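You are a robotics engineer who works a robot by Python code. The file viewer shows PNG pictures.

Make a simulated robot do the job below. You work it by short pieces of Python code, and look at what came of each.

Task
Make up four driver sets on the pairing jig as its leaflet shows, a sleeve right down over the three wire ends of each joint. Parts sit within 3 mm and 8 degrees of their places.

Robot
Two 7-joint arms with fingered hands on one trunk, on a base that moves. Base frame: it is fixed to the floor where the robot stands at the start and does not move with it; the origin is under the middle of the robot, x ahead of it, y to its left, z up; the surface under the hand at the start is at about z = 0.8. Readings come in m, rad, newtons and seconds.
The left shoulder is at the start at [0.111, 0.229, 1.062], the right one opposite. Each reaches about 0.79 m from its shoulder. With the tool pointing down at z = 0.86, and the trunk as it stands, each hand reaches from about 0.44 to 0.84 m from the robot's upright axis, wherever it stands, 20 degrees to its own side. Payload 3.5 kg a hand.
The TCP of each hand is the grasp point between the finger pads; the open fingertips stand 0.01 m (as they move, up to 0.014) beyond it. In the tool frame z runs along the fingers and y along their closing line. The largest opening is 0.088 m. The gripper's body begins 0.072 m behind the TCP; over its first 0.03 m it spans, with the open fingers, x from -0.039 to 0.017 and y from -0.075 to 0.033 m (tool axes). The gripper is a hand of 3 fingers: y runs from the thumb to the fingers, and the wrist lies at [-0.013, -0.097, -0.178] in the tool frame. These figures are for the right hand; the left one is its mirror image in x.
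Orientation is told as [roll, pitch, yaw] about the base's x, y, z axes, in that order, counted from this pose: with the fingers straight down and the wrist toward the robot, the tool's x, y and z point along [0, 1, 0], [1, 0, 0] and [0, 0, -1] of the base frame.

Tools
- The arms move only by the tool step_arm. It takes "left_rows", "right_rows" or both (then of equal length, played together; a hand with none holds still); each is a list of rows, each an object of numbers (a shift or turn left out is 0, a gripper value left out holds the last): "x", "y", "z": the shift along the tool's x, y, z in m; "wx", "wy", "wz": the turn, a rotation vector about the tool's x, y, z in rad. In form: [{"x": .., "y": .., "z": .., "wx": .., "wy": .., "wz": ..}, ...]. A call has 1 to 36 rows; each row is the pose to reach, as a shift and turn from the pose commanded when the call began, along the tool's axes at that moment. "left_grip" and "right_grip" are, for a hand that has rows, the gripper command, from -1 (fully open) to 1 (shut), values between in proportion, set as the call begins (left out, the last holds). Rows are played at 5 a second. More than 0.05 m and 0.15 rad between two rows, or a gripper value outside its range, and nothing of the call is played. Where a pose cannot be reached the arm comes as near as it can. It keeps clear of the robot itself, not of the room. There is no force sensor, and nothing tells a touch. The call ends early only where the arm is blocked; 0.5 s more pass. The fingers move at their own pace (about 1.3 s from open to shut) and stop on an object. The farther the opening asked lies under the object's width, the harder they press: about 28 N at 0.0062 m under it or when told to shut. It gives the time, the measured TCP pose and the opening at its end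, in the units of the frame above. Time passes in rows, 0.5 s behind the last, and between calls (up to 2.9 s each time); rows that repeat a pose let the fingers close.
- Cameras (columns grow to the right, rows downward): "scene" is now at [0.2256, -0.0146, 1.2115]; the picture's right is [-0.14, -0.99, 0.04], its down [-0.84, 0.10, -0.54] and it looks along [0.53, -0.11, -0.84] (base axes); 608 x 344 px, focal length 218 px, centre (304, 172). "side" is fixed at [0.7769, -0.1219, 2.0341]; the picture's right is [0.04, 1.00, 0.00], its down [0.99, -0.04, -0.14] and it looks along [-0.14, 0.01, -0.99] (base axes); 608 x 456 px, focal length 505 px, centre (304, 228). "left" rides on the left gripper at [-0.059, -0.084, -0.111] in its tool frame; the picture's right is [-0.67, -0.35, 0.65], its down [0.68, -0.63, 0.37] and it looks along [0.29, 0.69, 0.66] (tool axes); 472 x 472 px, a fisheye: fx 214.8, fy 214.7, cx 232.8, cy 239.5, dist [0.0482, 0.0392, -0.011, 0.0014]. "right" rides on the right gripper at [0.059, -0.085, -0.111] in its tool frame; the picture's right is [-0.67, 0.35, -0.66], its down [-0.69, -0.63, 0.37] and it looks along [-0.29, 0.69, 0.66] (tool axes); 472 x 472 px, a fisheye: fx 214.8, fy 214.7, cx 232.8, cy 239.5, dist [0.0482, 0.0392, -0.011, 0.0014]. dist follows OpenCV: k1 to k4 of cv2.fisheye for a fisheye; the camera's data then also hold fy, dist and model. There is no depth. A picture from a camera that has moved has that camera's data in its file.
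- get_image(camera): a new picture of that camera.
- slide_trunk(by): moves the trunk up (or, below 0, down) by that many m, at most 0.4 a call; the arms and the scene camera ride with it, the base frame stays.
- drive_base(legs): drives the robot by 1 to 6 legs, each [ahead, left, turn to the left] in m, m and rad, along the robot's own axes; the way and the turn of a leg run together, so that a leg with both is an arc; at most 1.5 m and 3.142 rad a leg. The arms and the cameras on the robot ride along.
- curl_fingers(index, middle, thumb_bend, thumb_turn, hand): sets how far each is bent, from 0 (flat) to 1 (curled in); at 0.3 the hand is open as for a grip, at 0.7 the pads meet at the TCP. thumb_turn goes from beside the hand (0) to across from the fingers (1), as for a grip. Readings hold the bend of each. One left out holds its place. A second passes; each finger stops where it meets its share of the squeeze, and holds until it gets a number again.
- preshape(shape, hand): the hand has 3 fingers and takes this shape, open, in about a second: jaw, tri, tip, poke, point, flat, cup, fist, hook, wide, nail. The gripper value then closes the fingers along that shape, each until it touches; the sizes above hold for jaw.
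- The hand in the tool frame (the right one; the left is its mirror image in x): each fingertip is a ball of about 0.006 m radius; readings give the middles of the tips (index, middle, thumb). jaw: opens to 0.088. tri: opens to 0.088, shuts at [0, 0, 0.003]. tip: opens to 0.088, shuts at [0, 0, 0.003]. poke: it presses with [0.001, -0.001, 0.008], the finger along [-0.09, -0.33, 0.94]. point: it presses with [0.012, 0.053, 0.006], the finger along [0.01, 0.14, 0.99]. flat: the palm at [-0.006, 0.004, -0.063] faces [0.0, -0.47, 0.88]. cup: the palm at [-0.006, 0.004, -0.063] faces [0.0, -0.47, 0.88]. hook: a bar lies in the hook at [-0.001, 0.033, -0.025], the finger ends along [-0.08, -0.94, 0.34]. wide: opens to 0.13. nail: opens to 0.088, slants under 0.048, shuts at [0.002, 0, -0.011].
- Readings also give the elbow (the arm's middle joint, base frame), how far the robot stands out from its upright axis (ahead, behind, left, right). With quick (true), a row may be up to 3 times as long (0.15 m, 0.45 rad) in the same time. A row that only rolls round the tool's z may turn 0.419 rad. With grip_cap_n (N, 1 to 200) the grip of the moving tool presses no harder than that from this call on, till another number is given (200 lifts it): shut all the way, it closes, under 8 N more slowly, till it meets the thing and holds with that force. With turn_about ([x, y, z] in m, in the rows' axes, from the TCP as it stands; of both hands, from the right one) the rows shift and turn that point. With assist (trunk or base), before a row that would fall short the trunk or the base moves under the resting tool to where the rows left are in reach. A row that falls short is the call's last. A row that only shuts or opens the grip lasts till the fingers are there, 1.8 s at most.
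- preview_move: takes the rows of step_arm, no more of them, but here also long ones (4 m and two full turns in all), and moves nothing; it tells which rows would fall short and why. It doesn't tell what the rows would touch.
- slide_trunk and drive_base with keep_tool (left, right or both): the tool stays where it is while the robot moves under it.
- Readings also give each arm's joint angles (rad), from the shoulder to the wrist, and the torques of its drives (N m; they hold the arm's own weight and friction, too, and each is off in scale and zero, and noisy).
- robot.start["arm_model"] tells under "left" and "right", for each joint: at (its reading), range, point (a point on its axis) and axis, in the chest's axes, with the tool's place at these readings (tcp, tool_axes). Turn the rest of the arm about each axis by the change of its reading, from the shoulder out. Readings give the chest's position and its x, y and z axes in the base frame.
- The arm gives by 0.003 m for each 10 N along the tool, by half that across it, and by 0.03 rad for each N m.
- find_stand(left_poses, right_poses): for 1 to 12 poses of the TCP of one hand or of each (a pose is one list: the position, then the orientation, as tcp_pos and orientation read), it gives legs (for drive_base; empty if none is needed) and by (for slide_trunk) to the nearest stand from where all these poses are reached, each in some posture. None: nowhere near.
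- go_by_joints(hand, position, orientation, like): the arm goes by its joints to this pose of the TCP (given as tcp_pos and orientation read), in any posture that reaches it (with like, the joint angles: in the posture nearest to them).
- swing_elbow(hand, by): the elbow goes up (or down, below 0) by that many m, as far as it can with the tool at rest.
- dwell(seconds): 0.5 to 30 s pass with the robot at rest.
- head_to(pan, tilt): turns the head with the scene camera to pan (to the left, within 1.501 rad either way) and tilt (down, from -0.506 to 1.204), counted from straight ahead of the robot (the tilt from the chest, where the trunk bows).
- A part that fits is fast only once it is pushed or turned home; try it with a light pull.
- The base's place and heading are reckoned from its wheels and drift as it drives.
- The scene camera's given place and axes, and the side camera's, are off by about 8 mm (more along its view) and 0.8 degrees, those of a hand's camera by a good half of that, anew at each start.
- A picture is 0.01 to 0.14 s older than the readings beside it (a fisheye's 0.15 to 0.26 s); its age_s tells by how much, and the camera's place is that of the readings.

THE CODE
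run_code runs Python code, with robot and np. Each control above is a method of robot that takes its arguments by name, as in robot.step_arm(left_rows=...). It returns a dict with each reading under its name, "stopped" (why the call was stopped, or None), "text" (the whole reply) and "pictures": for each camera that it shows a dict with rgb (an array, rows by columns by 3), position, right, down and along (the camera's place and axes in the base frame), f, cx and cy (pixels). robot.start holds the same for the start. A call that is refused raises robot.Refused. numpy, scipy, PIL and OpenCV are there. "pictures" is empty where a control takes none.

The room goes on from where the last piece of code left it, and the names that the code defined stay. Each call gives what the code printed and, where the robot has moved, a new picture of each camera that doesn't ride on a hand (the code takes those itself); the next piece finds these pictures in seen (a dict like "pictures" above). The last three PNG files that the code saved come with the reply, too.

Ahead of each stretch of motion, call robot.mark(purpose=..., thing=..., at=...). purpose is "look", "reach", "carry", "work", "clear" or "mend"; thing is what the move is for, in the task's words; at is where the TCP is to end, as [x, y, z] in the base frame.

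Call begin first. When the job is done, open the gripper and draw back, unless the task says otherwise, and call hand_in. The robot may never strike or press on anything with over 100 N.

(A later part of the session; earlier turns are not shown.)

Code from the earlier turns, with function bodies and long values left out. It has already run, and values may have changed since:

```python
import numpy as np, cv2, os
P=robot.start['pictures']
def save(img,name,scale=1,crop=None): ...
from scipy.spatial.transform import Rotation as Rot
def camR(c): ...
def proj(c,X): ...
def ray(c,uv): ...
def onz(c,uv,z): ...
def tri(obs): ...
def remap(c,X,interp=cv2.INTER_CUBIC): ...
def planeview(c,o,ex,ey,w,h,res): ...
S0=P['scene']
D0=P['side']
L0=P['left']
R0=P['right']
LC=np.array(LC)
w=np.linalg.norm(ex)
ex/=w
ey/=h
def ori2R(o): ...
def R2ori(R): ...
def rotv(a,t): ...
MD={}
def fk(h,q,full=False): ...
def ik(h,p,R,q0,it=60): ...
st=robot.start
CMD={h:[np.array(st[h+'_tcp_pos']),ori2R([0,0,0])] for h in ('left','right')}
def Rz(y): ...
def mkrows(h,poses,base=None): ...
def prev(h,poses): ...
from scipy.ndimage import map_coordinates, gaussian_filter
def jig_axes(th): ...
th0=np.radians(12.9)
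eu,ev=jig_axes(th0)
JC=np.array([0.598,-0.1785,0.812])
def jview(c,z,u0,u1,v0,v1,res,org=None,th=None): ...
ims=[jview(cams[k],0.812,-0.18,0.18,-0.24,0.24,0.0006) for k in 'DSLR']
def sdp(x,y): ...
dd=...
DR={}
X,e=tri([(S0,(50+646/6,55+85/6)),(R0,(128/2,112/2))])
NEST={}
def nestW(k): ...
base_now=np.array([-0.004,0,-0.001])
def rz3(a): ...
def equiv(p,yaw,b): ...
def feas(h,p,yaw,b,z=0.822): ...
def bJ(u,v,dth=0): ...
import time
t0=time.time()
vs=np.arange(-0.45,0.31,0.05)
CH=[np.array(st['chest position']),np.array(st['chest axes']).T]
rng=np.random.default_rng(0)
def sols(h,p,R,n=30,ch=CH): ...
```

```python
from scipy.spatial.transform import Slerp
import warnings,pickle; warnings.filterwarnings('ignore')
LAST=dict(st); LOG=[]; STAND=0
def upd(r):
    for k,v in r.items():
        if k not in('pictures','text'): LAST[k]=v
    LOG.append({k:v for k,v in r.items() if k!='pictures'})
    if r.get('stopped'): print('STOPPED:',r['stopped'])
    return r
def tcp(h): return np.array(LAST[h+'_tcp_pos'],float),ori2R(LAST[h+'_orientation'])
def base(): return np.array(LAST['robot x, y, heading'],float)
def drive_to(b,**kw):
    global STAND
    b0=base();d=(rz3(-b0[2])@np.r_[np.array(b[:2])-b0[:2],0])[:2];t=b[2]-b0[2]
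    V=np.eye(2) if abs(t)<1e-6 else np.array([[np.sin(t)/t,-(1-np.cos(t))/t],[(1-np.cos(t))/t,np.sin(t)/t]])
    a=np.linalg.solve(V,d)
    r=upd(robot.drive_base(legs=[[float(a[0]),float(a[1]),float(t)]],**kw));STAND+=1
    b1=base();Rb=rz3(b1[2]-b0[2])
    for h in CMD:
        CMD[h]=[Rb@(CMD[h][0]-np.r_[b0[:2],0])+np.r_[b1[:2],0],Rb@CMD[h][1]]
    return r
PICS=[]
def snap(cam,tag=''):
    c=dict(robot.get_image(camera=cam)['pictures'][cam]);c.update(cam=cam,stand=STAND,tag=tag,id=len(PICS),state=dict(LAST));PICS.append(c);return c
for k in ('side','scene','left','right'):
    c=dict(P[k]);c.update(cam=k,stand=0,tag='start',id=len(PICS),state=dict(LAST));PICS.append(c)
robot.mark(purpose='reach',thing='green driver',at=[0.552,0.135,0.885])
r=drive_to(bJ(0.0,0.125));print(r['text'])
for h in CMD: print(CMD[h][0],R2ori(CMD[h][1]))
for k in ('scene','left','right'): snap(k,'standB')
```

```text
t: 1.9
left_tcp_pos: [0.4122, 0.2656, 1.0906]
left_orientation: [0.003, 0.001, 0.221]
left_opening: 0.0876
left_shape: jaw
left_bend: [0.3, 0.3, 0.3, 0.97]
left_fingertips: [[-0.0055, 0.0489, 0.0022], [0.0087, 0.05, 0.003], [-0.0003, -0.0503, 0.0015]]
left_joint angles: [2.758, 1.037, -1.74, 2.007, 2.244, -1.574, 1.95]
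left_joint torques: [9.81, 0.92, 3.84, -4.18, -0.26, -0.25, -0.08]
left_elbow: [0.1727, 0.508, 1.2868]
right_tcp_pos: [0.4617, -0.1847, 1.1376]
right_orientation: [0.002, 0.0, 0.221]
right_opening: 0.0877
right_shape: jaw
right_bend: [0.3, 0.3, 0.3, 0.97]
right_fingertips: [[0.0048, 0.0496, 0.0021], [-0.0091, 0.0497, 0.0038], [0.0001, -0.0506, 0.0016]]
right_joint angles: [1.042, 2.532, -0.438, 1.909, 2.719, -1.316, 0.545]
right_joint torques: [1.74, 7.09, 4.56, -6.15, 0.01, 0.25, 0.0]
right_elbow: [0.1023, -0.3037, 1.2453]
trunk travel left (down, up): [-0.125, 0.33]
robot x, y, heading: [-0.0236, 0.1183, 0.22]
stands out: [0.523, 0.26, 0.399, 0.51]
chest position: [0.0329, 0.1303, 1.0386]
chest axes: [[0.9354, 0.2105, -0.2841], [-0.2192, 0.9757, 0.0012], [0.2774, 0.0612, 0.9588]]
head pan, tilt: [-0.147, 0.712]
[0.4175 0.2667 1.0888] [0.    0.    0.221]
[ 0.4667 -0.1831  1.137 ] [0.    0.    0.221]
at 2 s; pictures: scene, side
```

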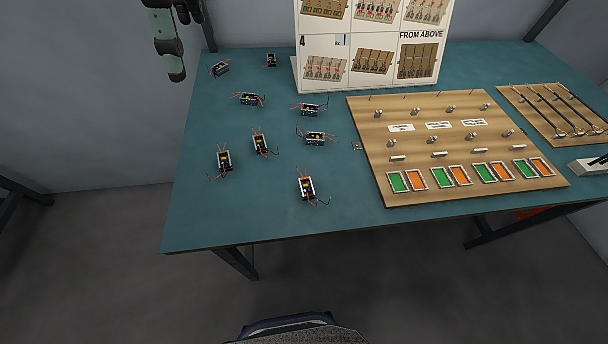

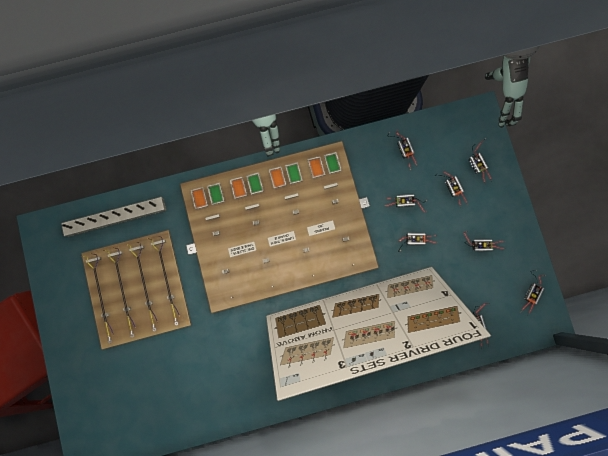

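```python
from scipy.ndimage import gaussian_filter1d
def sync(h=None):
    for k in ([h] if h else CMD): CMD[k]=list(tcp(k))
sync()
def path(h,wps,v=0.04,w=0.13,blend=0.02,start=None,n=None):
    """wps: list of (p,R); returns smooth poses from CMD through wps"""
    p0,R0_=start or CMD[h]
    ps=[np.array(p0)]+[np.array(a[0],float) for a in wps];Rs=[R0_]+[a[1] for a in wps]
    d=[max(np.linalg.norm(ps[i+1]-ps[i])/v,np.linalg.norm(Rot.from_matrix(Rs[i].T@Rs[i+1]).as_rotvec())/w,1e-6) for i in range(len(wps))]
    s=np.r_[0,np.cumsum(d)];S=s[-1]
    N=n or max(1,int(np.ceil(S+1.2)) if S>0.6 else 1)
    ss=np.linspace(0,S,600)
    Pp=np.stack([np.interp(ss,s,[p[k] for p in ps]) for k in range(3)],1)
    if len(wps)>1 and blend>0:
        sg=blend/v/(S/599)/2;pad=int(4*sg)+1
        if pad<599:
            ext=np.vstack([2*Pp[0]-Pp[pad:0:-1],Pp,2*Pp[-1]-Pp[-2:-pad-2:-1]])
            Pp=gaussian_filter1d(ext,sg,axis=0)[pad:-pad]
    sl=Slerp(s,Rot.from_matrix(np.array(Rs)))
    vel=np.ones(N)
    if N>=4: vel[0]=0.5;vel[-1]=0.3
    if N>=8: vel[-2]=0.75
    t=np.minimum(np.cumsum(vel)/vel.sum()*S,S)
    return [(np.array([np.interp(x,ss,Pp[:,k]) for k in range(3)]),sl(x).as_matrix()) for x in t]
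def op2g(o): return float(np.clip(1-o/0.044,-1,1))
def play(pl,grips={},**kw):
    n=max(len(v) for v in pl.values())
    pl={h:list(v)+[v[-1]]*(n-len(v)) for h,v in pl.items()}
    nc=int(np.ceil(n/36));per=int(np.ceil(n/nc))
    for c in range(nc):
        a=dict(kw)
        for h,v in pl.items():
            a[h+'_rows']=mkrows(h,v[c*per:(c+1)*per])
            if h in grips and grips[h] is not None and c==0:a[h+'_grip']=grips[h]
        r=upd(robot.step_arm(**a))
        bad=r.get('stopped') or 'short' in r['text']
        for h,v in pl.items():
            CMD[h]=list(v[min(n,(c+1)*per)-1])
            p,R=tcp(h)
            print(h,'t',r['t'],'tcp',p,'ori',np.array(LAST[h+'_orientation']),'err mm',np.round((p-CMD[h][0])*1000,1),'rot mrad',np.round(Rot.from_matrix(R@CMD[h][1].T).as_rotvec()*1000),'open',LAST[h+'_opening'])
        if bad: print(r['text']);sync();break
    return r
def go(h,wps,op=None,g=None,v=0.04,w=0.13,blend=0.02,check=True,hold=0,**kw):
    ps=path(h,wps,v,w,blend);ps+= [ps[-1]]*hold
    if check:
        t=prev(h,ps if len(ps)<=36 else ps[1::2]+[ps[-1]])
        if 'fall short' in t: print('NOT MOVED:',t);return None
    return play({h:ps},{h:op2g(op) if op is not None else g},**kw)
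p=DR['D2'][1];yaw=DR['D2'][2]-np.pi/2
robot.mark(purpose='reach',thing='green driver',at=[p[0],p[1],0.87])
r=go('left',[([p[0]-0.02,p[1]+0.02,0.95],Rz(yaw))],op=0.05)
c1=snap('left','D2 way')
r=go('left',[([p[0],p[1],0.87],Rz(yaw))])
c2=snap('left','D2 hover');print(r['text'])
save(c1['rgb'],'a.png',2);save(c2['rgb'],'b.png',2.5)
```

```text
left t 4.4 tcp [0.5304 0.1567 0.9517] ori [-0.001 -0.005  0.01 ] err mm [-1.7  1.4  1.7] rot mrad [-1. -5.  2.] open 0.0487
left t 5.7 tcp [0.55   0.1358 0.8719] ori [-0.001 -0.005  0.01 ] err mm [-2.1  0.5  1.9] rot mrad [-1. -5.  2.] open 0.0487
t: 5.7
left_tcp_pos: [0.55, 0.1358, 0.8719]
left_orientation: [-0.001, -0.005, 0.01]
left_opening: 0.0487
left_shape: jaw
left_bend: [0.47, 0.47, 0.48, 1.0]
left_fingertips: [[-0.0052, 0.0305, 0.0032], [0.0091, 0.0303, 0.0034], [0.0002, -0.032, 0.0026]]
left_joint angles: [2.18, 0.429, -1.714, 1.518, 1.597, -1.262, 1.871]
left_joint torques: [14.35, 5.68, 4.61, -1.9, -0.31, -0.07, -0.04]
left_elbow: [0.3249, 0.3944, 1.1408]
right_tcp_pos: [0.4617, -0.1847, 1.1378]
right_orientation: [0.002, 0.0, 0.221]
right_opening: 0.0877
right_shape: jaw
right_bend: [0.3, 0.3, 0.3, 0.97]
right_fingertips: [[0.0048, 0.0496, 0.0021], [-0.0091, 0.0497, 0.0038], [0.0001, -0.0506, 0.0016]]
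right_joint angles: [1.042, 2.532, -0.438, 1.913, 2.717, -1.314, 0.546]
right_joint torques: [1.55, 7.01, 4.32, -5.92, -0.07, 0.25, 0.02]
right_elbow: [0.099, -0.3043, 1.2433]
left joints allow a turn about the tool's z of: [2.094, -0.524]
trunk travel left (down, up): [-0.125, 0.33]
robot x, y, heading: [-0.0236, 0.1181, 0.22]
stands out: [0.625, 0.26, 0.296, 0.51]
chest position: [0.0328, 0.1292, 1.0397]
chest axes: [[0.9356, 0.2106, -0.2833], [-0.2192, 0.9757, 0.0015], [0.2767, 0.0606, 0.959]]
head pan, tilt: [-0.147, 0.712]
at 6 s; pictures: scene, side, a.png, b.png
```

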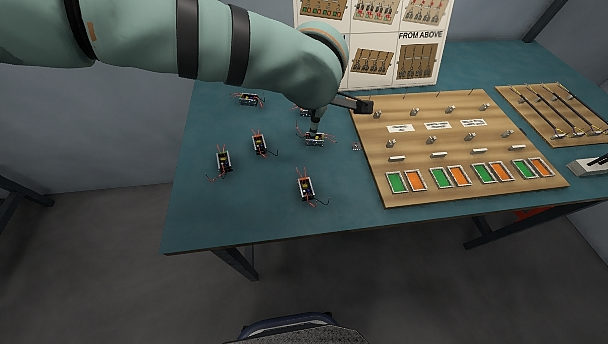

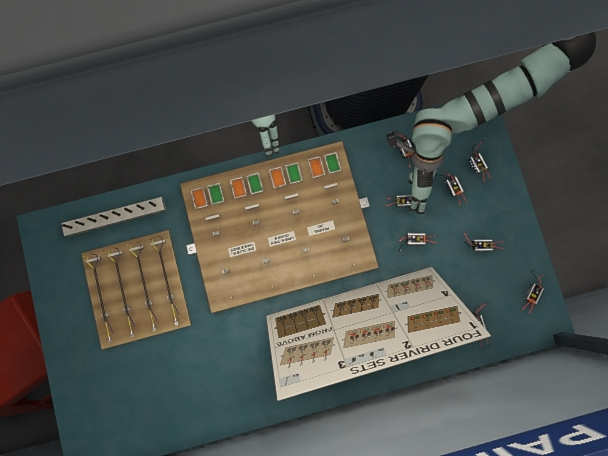

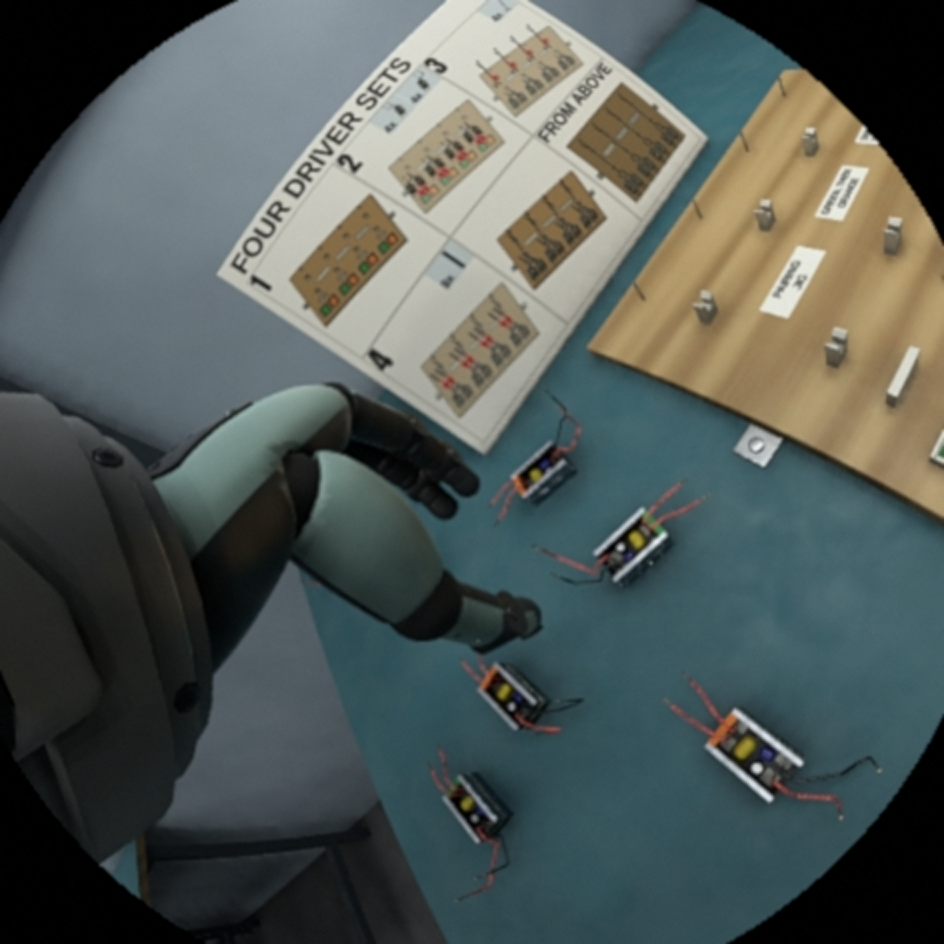

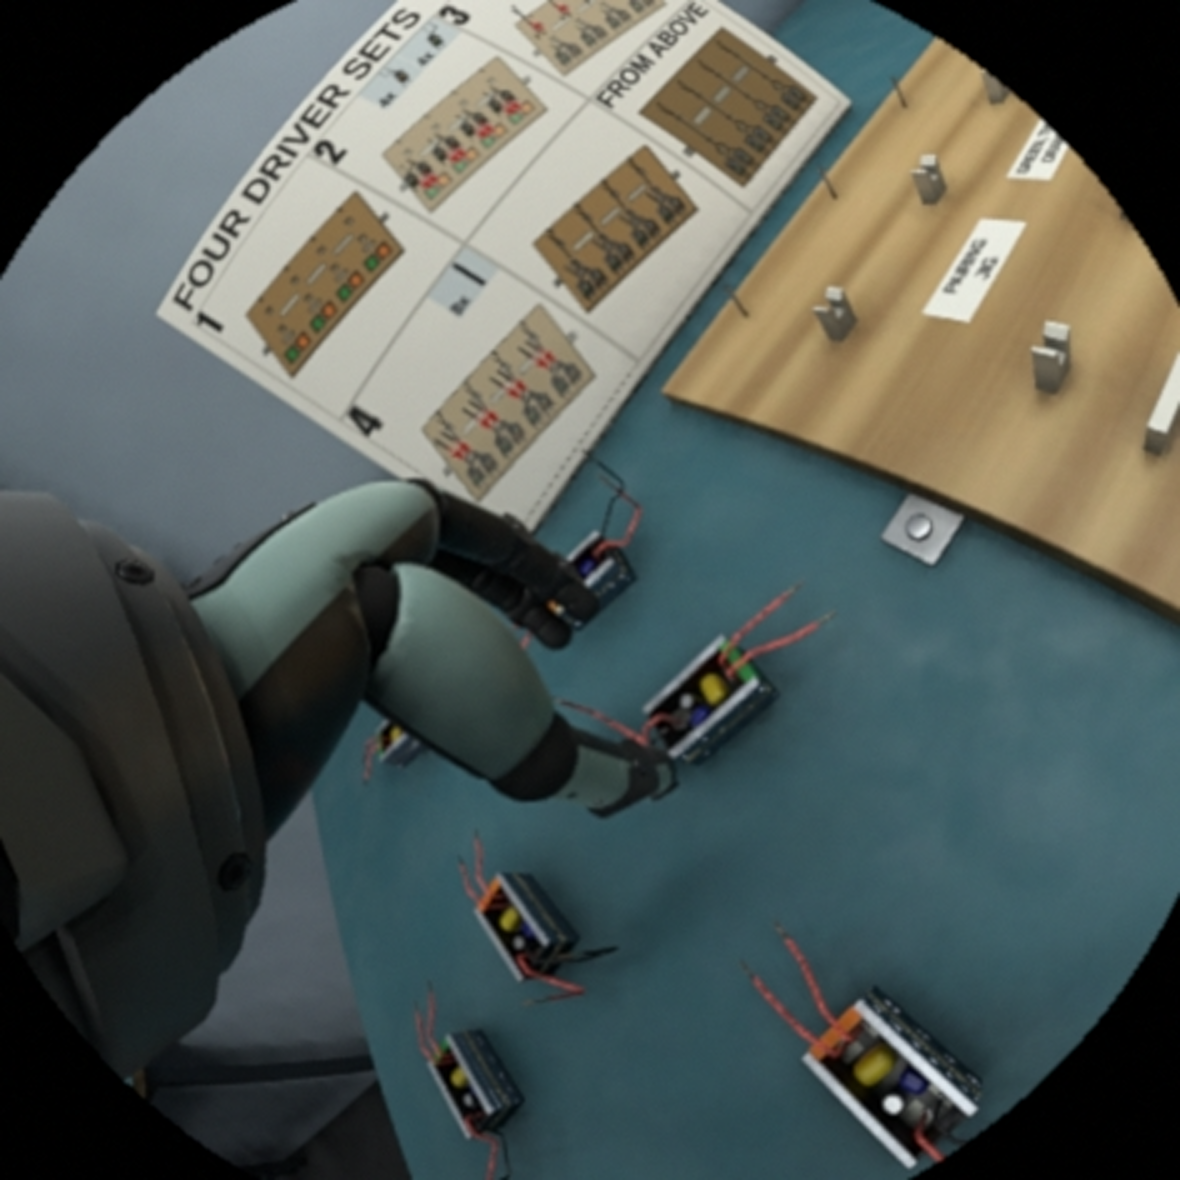

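```python
def vcam(c,target,fov_m,size=700,up=(0,0,1),rgb=None):
    """upright virtual pinhole view from camera c towards target; fov_m = width in m at target"""
    pos=c['position'];a=np.asarray(target)-pos;D=np.linalg.norm(a);a=a/D
    r=np.cross(a,up);r/=np.linalg.norm(r);d=np.cross(a,r)
    W,H=(size,size) if np.isscalar(size) else size
    f=W*D/fov_m
    i,j=np.meshgrid(np.arange(W)+.5-W/2,np.arange(H)+.5-H/2)
    X=pos+a+i[...,None]/f*r+j[...,None]/f*d
    v=dict(position=pos,right=r,down=d,along=a,f=f,cx=W/2,cy=H/2)
    v['rgb']=remap(c if rgb is None else dict(c,rgb=rgb),X,cv2.INTER_LANCZOS4);return v
def gam(a,g=0.7): return (255*(a/255.)**g).astype(np.uint8)
save(planeview(c2,LC[3],ex,ey,w,h if np.isscalar(h) else 0.291,0.0003),'a.png')
ims=[gam(vcam(c,DR[k][1]-[0,0,0.005],0.13,600,up=u)['rgb']) for c,k,u in [(c2,'D2',(0,0,1)),(c1,'D2',(0,0,1)),(c1,'D1',(1,0,0)),(c2,'D1',(1,0,0)),(c2,'D4',(0,0,1)),(c1,'D3',(0,0,1))]]
save(np.vstack([np.hstack(ims[:3]),np.hstack(ims[3:])]),'b.png')
```

```text
Traceback (most recent call last):
  File "code14", line 13, in <module>
    save(planeview(c2,LC[3],ex,ey,w,h if np.isscalar(h) else 0.291,0.0003),'a.png')
         ~~~~~~~~~^^^^^^^^^^^^^^^^^^^^^^^^^^^^^^^^^^^^^^^^^^^^^^^^^^^^^^^^
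  File "code4", line 43, in planeview
    i,j=np.meshgrid((np.arange(int(w/res))+.5)*res,(np.arange(int(h/res))+.5)*res)
                                                                  ~^~~~
TypeError: unsupported operand type(s) for /: 'str' and 'float'
at 6 s; pictures: none, as the robot has not moved
```

```python
save(planeview(c2,LC[3],ex,ey,0.42,0.291,0.0003),'a.png')
ims=[gam(vcam(c,DR[k][1]-[0,0,0.005],0.13,600,up=u)['rgb']) for c,k,u in [(c2,'D2',(0,0,1)),(c1,'D2',(0,0,1)),(c1,'D1',(1,0,0)),(c2,'D1',(1,0,0)),(c2,'D4',(0,0,1)),(c1,'D3',(0,0,1))]]
save(np.vstack([np.hstack(ims[:3]),np.hstack(ims[3:])]),'b.png')
```

```text
at 6 s; pictures: a.png, b.png
```

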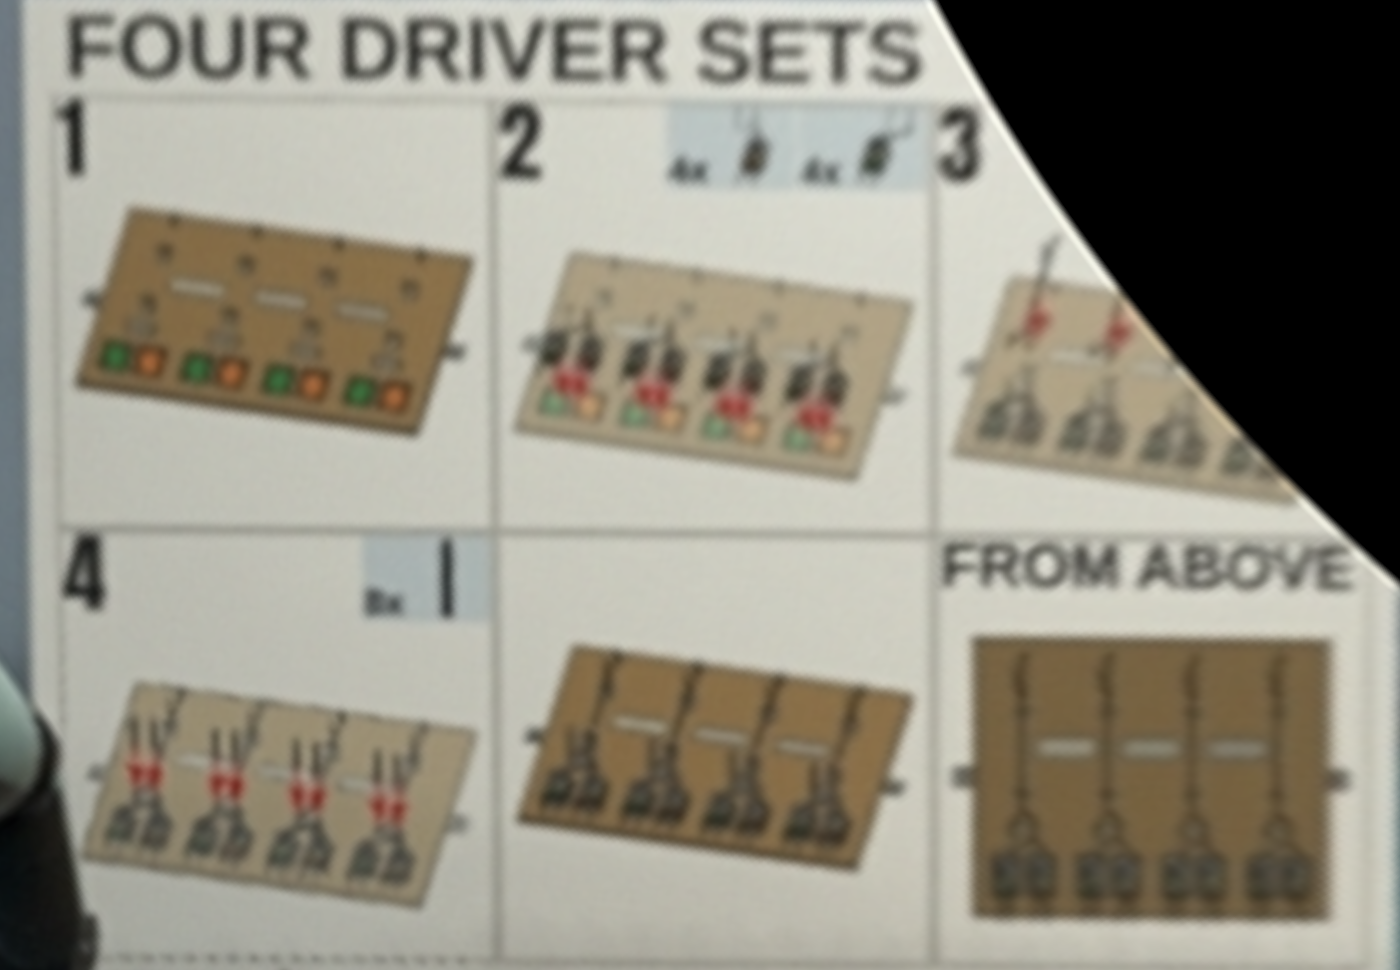

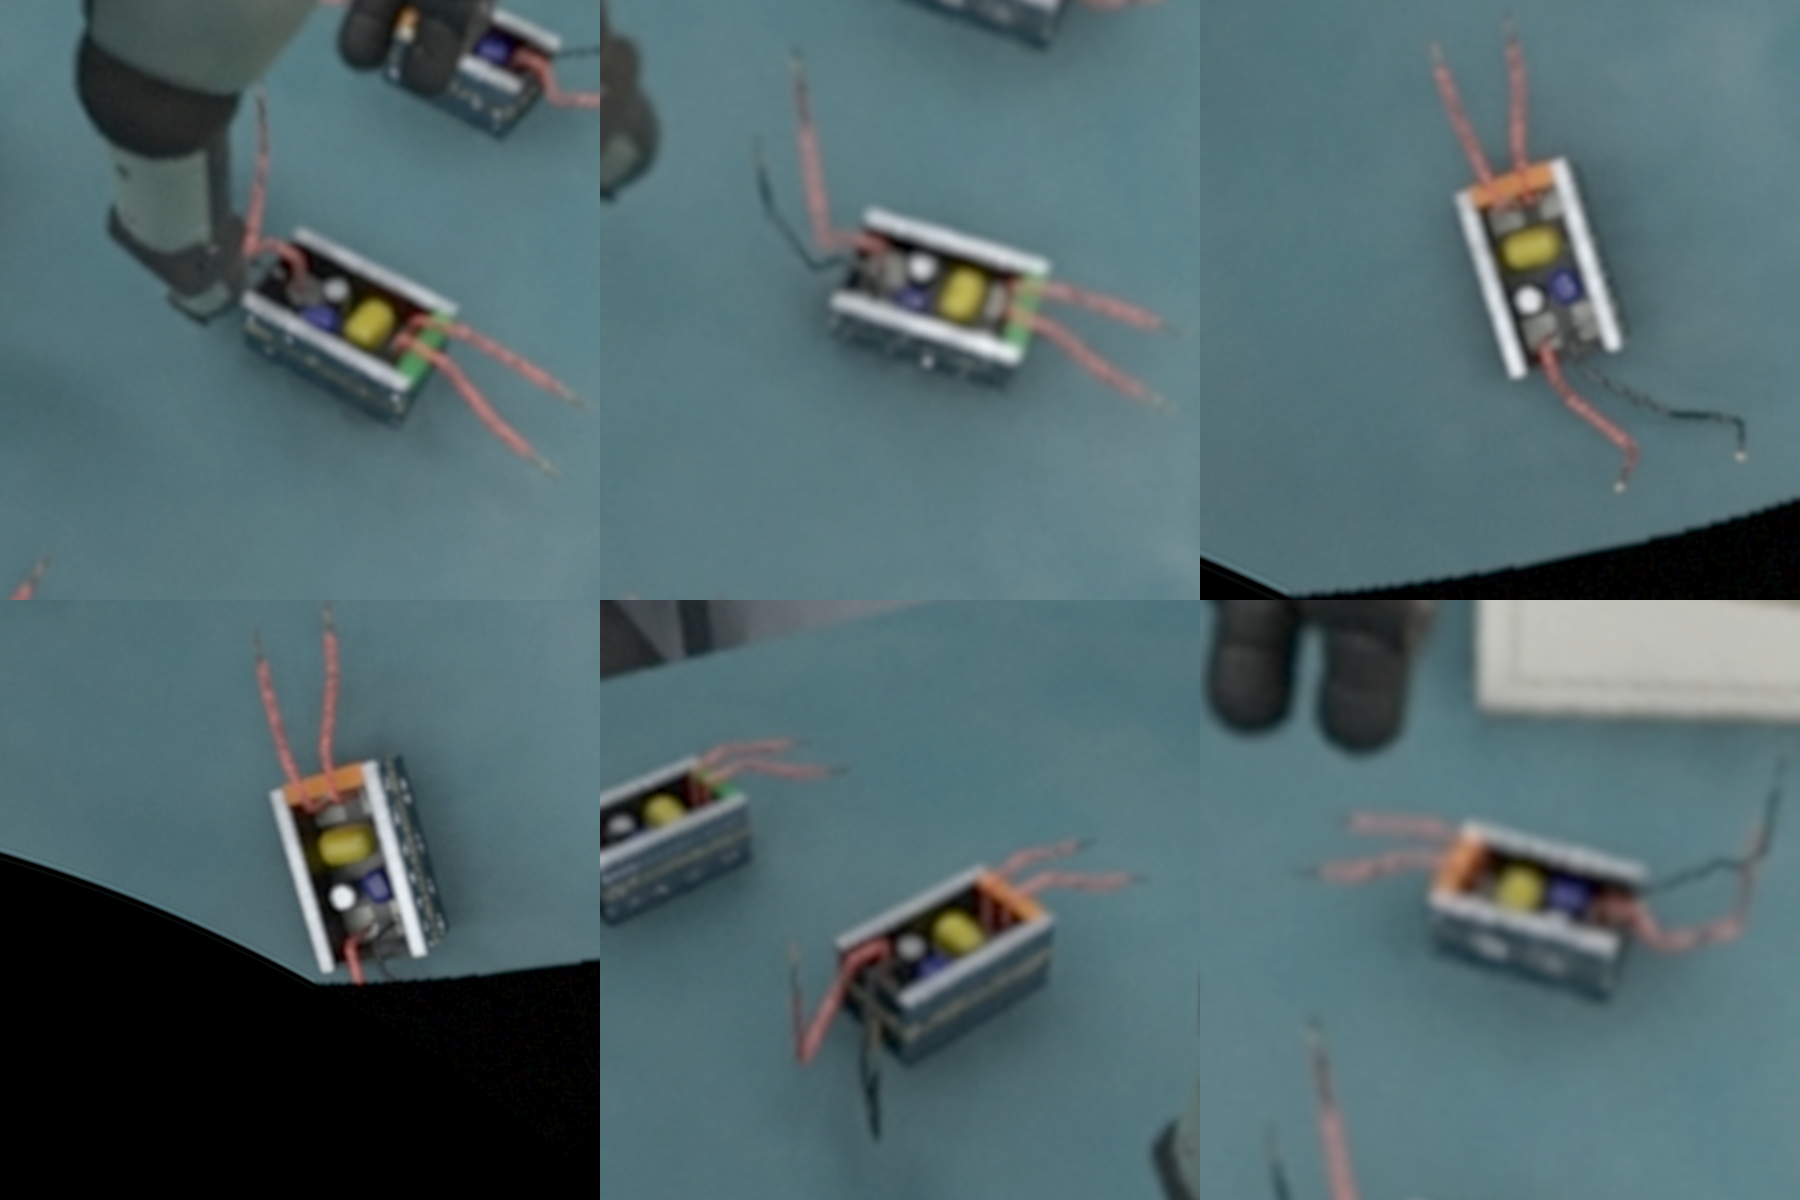

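```python
PAR=dict(bu=0.1635,bv=0.208,nu=-0.116,nl=0.0235,nw=0.0147,nh=0.004,np=0.021,pitch=0.1,lu=0.035,lh=0.0115,lw=0.033,cu=-0.061,ch=0.012,cl=0.017,zJ=0.812,
         dl=0.021,dw=0.0108,dz=0.014)
PRI={}  # name->(mean,sigma)
for k,v in PAR.items(): PRI[k]=(v,0.003)
PRI['pitch']=(0.1,0.00002);PRI['zJ']=(0.812,0.005)
for cam,(sp,sr) in dict(side=(0.008,0.012),scene=(0.008,0.012),left=(0.004,0.007),right=(0.004,0.007)).items():
    for i in range(6): PAR[f'{cam}{i}']=0.;PRI[f'{cam}{i}']=(0,sp if i<3 else sr)
def add_stand(s,init=None):
    init=init if init is not None else [PAR[f's{s-1}_{i}'] for i in range(3)]
    for i in range(3): PAR[f's{s}_{i}']=init[i];PRI[f's{s}_{i}']=(init[i],0.03)
add_stand(0,[JC[0],JC[1],th0]);add_stand(1)
def JW(s,P=PAR): return rz3(P[f's{s}_2']),np.array([P[f's{s}_0'],P[f's{s}_1'],P['zJ']])
def rv(w):
    t=np.linalg.norm(w);return np.eye(3) if t<1e-12 else rotv(np.asarray(w)/t,t)
def camW(c,P=PAR,pic=True):
    if '_R' not in c: c['_R']=camR(c)
    R=c['_R'];d=np.array([P[f"{c['cam']}{i}"] for i in range(6)])
    pos=c['position']+R@d[:3];R=R@rv(d[3:])
    if pic:
        e=np.array([P.get(f"p{c['id']}_{i}",0.) for i in range(6)]);pos=pos+e[:3];R=rv(e[3:])@R
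    return pos,R
def mkcam(c,pos,R):
    o={k:c[k] for k in('f','cx','cy','fy','dist','model','rgb','id','cam') if k in c};o.update(position=pos,right=R[:,0],down=R[:,1],along=R[:,2],_RR=R);return o
_camR=camR
def camR(c): return c['_RR'] if '_RR' in c else _camR(c)
def camJ(c,P=PAR,pic=True):
    pos,R=camW(c,P,pic);Rj,tj=JW(0 if c['cam']=='side' else c['stand'],P)
    return mkcam(c,Rj.T@(pos-tj),Rj.T@R)
# segments: (A,B,kind,channel)  kind: 'e' = bright on the left of A->B seen from above, 'r' bright ridge
def rect(u,v,hu,hv,z,kind,ch,sh=0.002):
    c=[(u-hu,v-hv),(u+hu,v-hv),(u+hu,v+hv),(u-hu,v+hv)];out=[]
    for i in range(4):
        a=np.array([*c[i],z]);b=np.array([*c[(i+1)%4],z]);d=(b-a)/np.linalg.norm(b-a)*sh
        out.append((a+d,b-d,kind,ch))
    return out
def jigsegs(P):
    S=rect(0,0,P['bu'],P['bv'],0,'e',0,0.005)
    for k in(-1,0,1): S+=rect(P['lu'],k*P['pitch'],P['lh'],P['lw'],0.0002,'e',2,0.003)
    for i in range(4):
        v=(1.5-i)*P['pitch']
        for s in(1,-1): S+=rect(P['nu'],v+s*P['np'],P['nl'],P['nw'],P['nh'],'r',2,0.004)
    for i in range(4):
        v=(1.5-i)*P['pitch']
        S.append((np.array([P['cu'],v-0.013,P['ch']]),np.array([P['cu'],v+0.013,P['ch']]),'r',2))
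    return S
def drvlocal(P):
    S=[]
    for s in(1,-1):
        y=s*P['dw'];l=P['dl']
        S.append((np.array([-l+.003,y,0]),np.array([l-.003,y,0]),'r',3))
        S.append((np.array([l,y-.0002,0]),np.array([l,y+.0002,0]),'e',3))
        S.append((np.array([-l,y+.0002,0]),np.array([-l,y-.0002,0]),'e',3))
    return S
def drvsegs(k,P):
    R=rz3(P[k+'_2']);t=np.array([P[k+'_0'],P[k+'_1'],P['dz']])
    return [(R@a+t,R@b+t,kd,ch) for a,b,kd,ch in drvlocal(P)]
def segs_of(o,P): return jigsegs(P) if o=='jig' else drvsegs(o,P)
def chan(c,ch):
    key=('_ch',ch)
    if key not in c:
        a=c['rgb'].astype(np.float32);c[key]=a[...,ch] if ch<3 else a.min(-1)
    return c[key]
def valid(c):
    if '_valid' not in c:
        m=np.ones(c['rgb'].shape[:2],np.uint8)
        if c.get('model')=='fisheye':
            j,i=np.mgrid[:472,:472];m=(np.hypot(i-c['cx'],j-c['cy'])<252).astype(np.uint8)
        m[:3]=0;m[-3:]=0;m[:,:3]=0;m[:,-3:]=0;c['_valid']=m
    return c['_valid']
def profiles(c,cj,S,srch,step=4.0):
    idx=[];ts=[];U=[];N=[];RS=[]
    xs=np.arange(-srch-4,srch+4.01,0.25)
    for i,(a,b,kd,ch) in enumerate(S):
        L=np.linalg.norm(np.diff(proj(cj,a+(b-a)*np.linspace(0,1,6)[:,None]),axis=0),axis=1).sum()
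        n=int(min(40,max(1,round(L/step))));t=(np.arange(n)+.5)/n
        X=a+(b-a)*t[:,None];d=(b-a)/np.linalg.norm(b-a)
        front=((X-cj['position'])@cj['along'])>0.02
        uv=proj(cj,X);tg=proj(cj,X+d*1e-4)-uv;tg/=np.linalg.norm(tg,axis=1,keepdims=True)+1e-12
        nn=np.stack([tg[:,1],-tg[:,0]],1)
        ok=front&(uv[:,0]>0)&(uv[:,1]>0)&(uv[:,0]<c['rgb'].shape[1]-1)&(uv[:,1]<c['rgb'].shape[0]-1)
        ok[ok]=valid(c)[uv[ok,1].astype(int),uv[ok,0].astype(int)]>0
        if not ok.any():continue
        uv,tg,nn,t=uv[ok],tg[ok],nn[ok],t[ok];ws=[-1.5,-.5,.5,1.5] if L>3 else [-.3,.3]
        pr=0
        for o in ws:
            q=uv[:,None]+xs[None,:,None]*nn[:,None]+o*tg[:,None]-0.5
            pr=pr+map_coordinates(chan(c,ch),[q[...,1],q[...,0]],order=1,mode='nearest')/len(ws)
        if kd=='e': rs=gaussian_filter1d(pr,3,axis=1,order=1,mode='nearest')*4*2.5
        else:
            sg=max(3.5,4*0.35*0.003*cj['f']/np.linalg.norm((a+b)/2-cj['position']))
            rs=-gaussian_filter1d(pr,sg,axis=1,order=2,mode='nearest')*sg**2*3*(1 if kd=='r' else -1)
        idx+=[i]*len(t);ts+=list(t);U+=list(uv);N+=list(nn);RS+=list(rs[:,16:-16])
    return np.array(idx),np.array(ts),np.array(U),np.array(N),np.array(RS),xs[16:-16]
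def measure(c,cj,S,srch=2.0,coarse=0,thr=18):
    idx,ts,U,N,RS,xs=profiles(c,cj,S,srch+coarse*1.42)
    if len(idx)==0: return None
    off=np.zeros(len(idx))
    if coarse:
        g=np.arange(-coarse,coarse+.01,0.5);best=-1e9
        for dx in g:
            for dy in g:
                o=N@[dx,dy];j=np.clip(np.round((o-xs[0])*4).astype(int),0,len(xs)-1)
                sc=np.clip(RS[np.arange(len(idx)),j],-20,70).sum()
                if sc>best:best=sc;off=o
    W=np.where(np.abs(xs[None]-off[:,None])<=srch,RS,-1e3);j=np.clip(W.argmax(1),1,len(xs)-2);r=np.arange(len(j))
    y0,y1,y2=RS[r,j-1],RS[r,j],RS[r,j+1];ok=(y1>thr)&(y1>=y0)&(y1>=y2)
    x=xs[j]+0.25*0.5*(y0-y2)/np.minimum(y0-2*y1+y2,-1e-6)
    if ok.sum()==0:return None
    return dict(i=idx[ok],t=ts[ok],uv=(U+x[:,None]*N)[ok],n=N[ok],s=y1[ok])
def segpts(S,m):
    A=np.array([s[0] for s in S]);B=np.array([s[1] for s in S]);return A[m['i']]+(B-A)[m['i']]*m['t'][:,None]
def resid(cj,S,m): return ((proj(cj,segpts(S,m))-m['uv'])*m['n']).sum(1)
OBS={} # (pic id,obj)->meas
def solve(keys,free,its=4,sig=0.35,verbose=True):
    byp={}
    for pid,o in keys:
        if OBS.get((pid,o)) is not None: byp.setdefault(pid,[]).append(o)
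    free=list(free);ix={k:i for i,k in enumerate(free)};n=len(free)
    model=[k for k in free if k in MODELK]
    for it in range(its):
        H=np.zeros((n,n));g=np.zeros(n);stats={}
        SG={o:segs_of(o,PAR) for o in set(sum(byp.values(),[]))};SD={}
        for o in SG:
            for k in model+[k for k in free if k.startswith(o+'_')]:
                P2=dict(PAR);P2[k]+=1e-5;SD[o,k]=segs_of(o,P2)
        for pid,os_ in byp.items():
            c=PICS[pid];cj=camJ(c);s=0 if c['cam']=='side' else c['stand']
            ck=[k for k in [f"{c['cam']}{i}" for i in range(6)]+[f'p{pid}_{i}' for i in range(6)]+[f's{s}_{i}' for i in range(3)]+['zJ'] if k in ix]
            cjs={}
            for k in ck: P2=dict(PAR);P2[k]+=1e-5;cjs[k]=camJ(c,P2)
            for o in os_:
                m=OBS[pid,o];r=resid(cj,SG[o],m);cols={k:(resid(cjs[k],SG[o],m)-r)/1e-5 for k in ck}
                for (oo,k),S in SD.items():
                    if oo==o: cols[k]=(resid(cj,S,m)-r)/1e-5
                sc=max(sig,1.2*np.median(np.abs(r)));w=1/(1+(r/sc/1.5)**2)/sig**2*0.3
                stats[pid,o]=(len(r),np.median(np.abs(r)))
                if not cols: continue
                ii=[ix[k] for k in cols];Jm=np.array(list(cols.values())).T
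                H[np.ix_(ii,ii)]+=Jm.T@(Jm*w[:,None]);g[ii]+=Jm.T@(w*r)
        for k in free: mu,s=PRI[k];H[ix[k],ix[k]]+=1/s**2;g[ix[k]]+=(PAR[k]-mu)/s**2
        d=-np.linalg.solve(H,g)
        for k in free: PAR[k]+=d[ix[k]]
    C=np.sqrt(np.diag(np.linalg.inv(H)));SIG.update({k:C[ix[k]] for k in free})
    return stats
SIG={}
MODELK=['bu','bv','nu','nl','nw','nh','np','pitch','lu','lh','lw','cu','ch','cl','dl','dw','dz']
def picpars(c,sp=0.0003,sr=0.001):
    ks=[f"p{c['id']}_{i}" for i in range(6)]
    for i,k in enumerate(ks): PAR.setdefault(k,0.);PRI[k]=(0,sp if i<3 else sr)
    return ks
Rj,tj=JW(0)
for k,(col,X,hd) in DR.items():
    q=Rj.T@(X-tj)
    for i,v in enumerate([q[0],q[1],hd-th0]): PAR[f'{k}_{i}']=v;PRI[f'{k}_{i}']=(v,0.02 if i<2 else 0.2)
def overlay(c,objs,scale=3,crop=None,meas=True):
    cj=camJ(c);x0,y0,x1,y1=crop or (0,0,c['rgb'].shape[1],c['rgb'].shape[0])
    im=cv2.resize(c['rgb'][y0:y1,x0:x1],None,fx=scale,fy=scale,interpolation=cv2.INTER_CUBIC)
    for o in objs:
        for a,b,kd,ch in segs_of(o,PAR):
            X=a+(b-a)*np.linspace(0,1,12)[:,None]
            if ((X-cj['position'])@cj['along']).min()<0.02:continue
            uv=(proj(cj,X)-[x0,y0])*scale-0.5
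            cv2.polylines(im,[np.round(uv*16).astype(np.int32)],False,(255,0,255),1,cv2.LINE_AA,4)
    return im
def camkeys(cams=('side','scene','left','right')): return [f'{c}{i}' for c in cams for i in range(6)]
def standkeys(ss): return [f's{s}_{i}' for s in ss for i in range(3)]
for rnd,(co,sr) in enumerate([(9,2.5),(3,2),(0,1.5),(0,1.5)]):
    for c in PICS: OBS[c['id'],'jig']=measure(c,camJ(c),jigsegs(PAR),sr,co)
    free=camkeys()+standkeys([0,1])+['zJ']+sum([picpars(c) for c in PICS],[])+(MODELK[:13] if rnd>0 else [])
    stt=solve(list(OBS),free)
print({k:(v[0],round(v[1],2)) for k,v in stt.items()})
def show(keys): print(' '.join(f'{k}={PAR[k]*1000:.2f}({SIG.get(k,0)*1000:.2f})' for k in keys))
show(MODELK+['zJ']);[show(camkeys([c])) for c in ('side','scene','left','right')];show(standkeys([0,1]))
for c in PICS: print(c['cam'],c['tag'],np.round([PAR[k]*1000 for k in picpars(c)],2))
save(overlay(c2,['jig']+list(DR),2.5),'a.png');save(overlay(PICS[6],['jig']+list(DR),2.5),'b.png')
```

```text
{(0, 'jig'): (296, np.float64(0.06)), (1, 'jig'): (279, np.float64(0.05)), (2, 'jig'): (304, np.float64(0.07)), (3, 'jig'): (283, np.float64(0.11)), (4, 'jig'): (294, np.float64(0.08)), (5, 'jig'): (82, np.float64(0.08)), (6, 'jig'): (286, np.float64(0.07)), (7, 'jig'): (115, np.float64(0.15)), (8, 'jig'): (99, np.float64(0.11))}
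bu=164.84(0.19) bv=209.69(0.17) nu=-114.98(0.20) nl=23.13(0.10) nw=14.56(0.07) nh=6.71(0.25) np=21.01(0.07) pitch=100.00(0.02) lu=35.41(0.15) lh=11.94(0.10) lw=33.49(0.18) cu=-58.98(0.33) ch=12.33(0.67) cl=17.00(0.00) dl=21.00(0.00) dw=10.80(0.00) dz=14.00(0.00) zJ=811.53(2.29)
side0=1.13(5.69) side1=3.90(5.68) side2=-9.90(2.58) side3=-4.23(4.54) side4=-4.11(4.49) side5=1.69(3.66)
scene0=8.60(2.13) scene1=-3.30(2.33) scene2=21.13(2.31) scene3=0.26(1.60) scene4=2.24(2.21) scene5=-0.16(3.04)
left0=-2.23(2.15) left1=2.00(2.32) left2=-2.85(2.20) left3=4.25(2.61) left4=-3.33(1.83) left5=-1.71(2.41)
right0=3.80(2.24) right1=-7.02(2.15) right2=8.67(2.14) right3=8.61(2.54) right4=-2.38(2.18) right5=-0.13(2.60)
s0_0=606.83(2.01) s0_1=-182.67(2.56) s0_2=221.24(3.48) s1_0=605.23(1.93) s1_1=-186.37(2.44) s1_2=218.94(3.54)
side start [ 0.01  0.    0.01 -0.03 -0.03 -0.01]
scene start [ 0.13  0.02 -0.02  0.09 -0.28  0.26]
left start [-0.19  0.33  0.18  0.29  0.27 -0.38]
right start [ 0.06 -0.35 -0.09 -1.33  0.43 -0.23]
scene standB [-0.1  -0.06 -0.   -0.16  0.25 -0.27]
left standB [ 0.15  0.09  0.14 -0.18 -1.49  0.79]
right standB [-0.07  0.34  0.08  1.49 -0.19  0.36]
left D2 way [-0.2  -0.33 -0.28 -0.28  1.38 -0.69]
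left D2 hover [ 0.22 -0.05 -0.03  0.47 -0.35  0.28]
at 6 s; pictures: a.png, b.png
```

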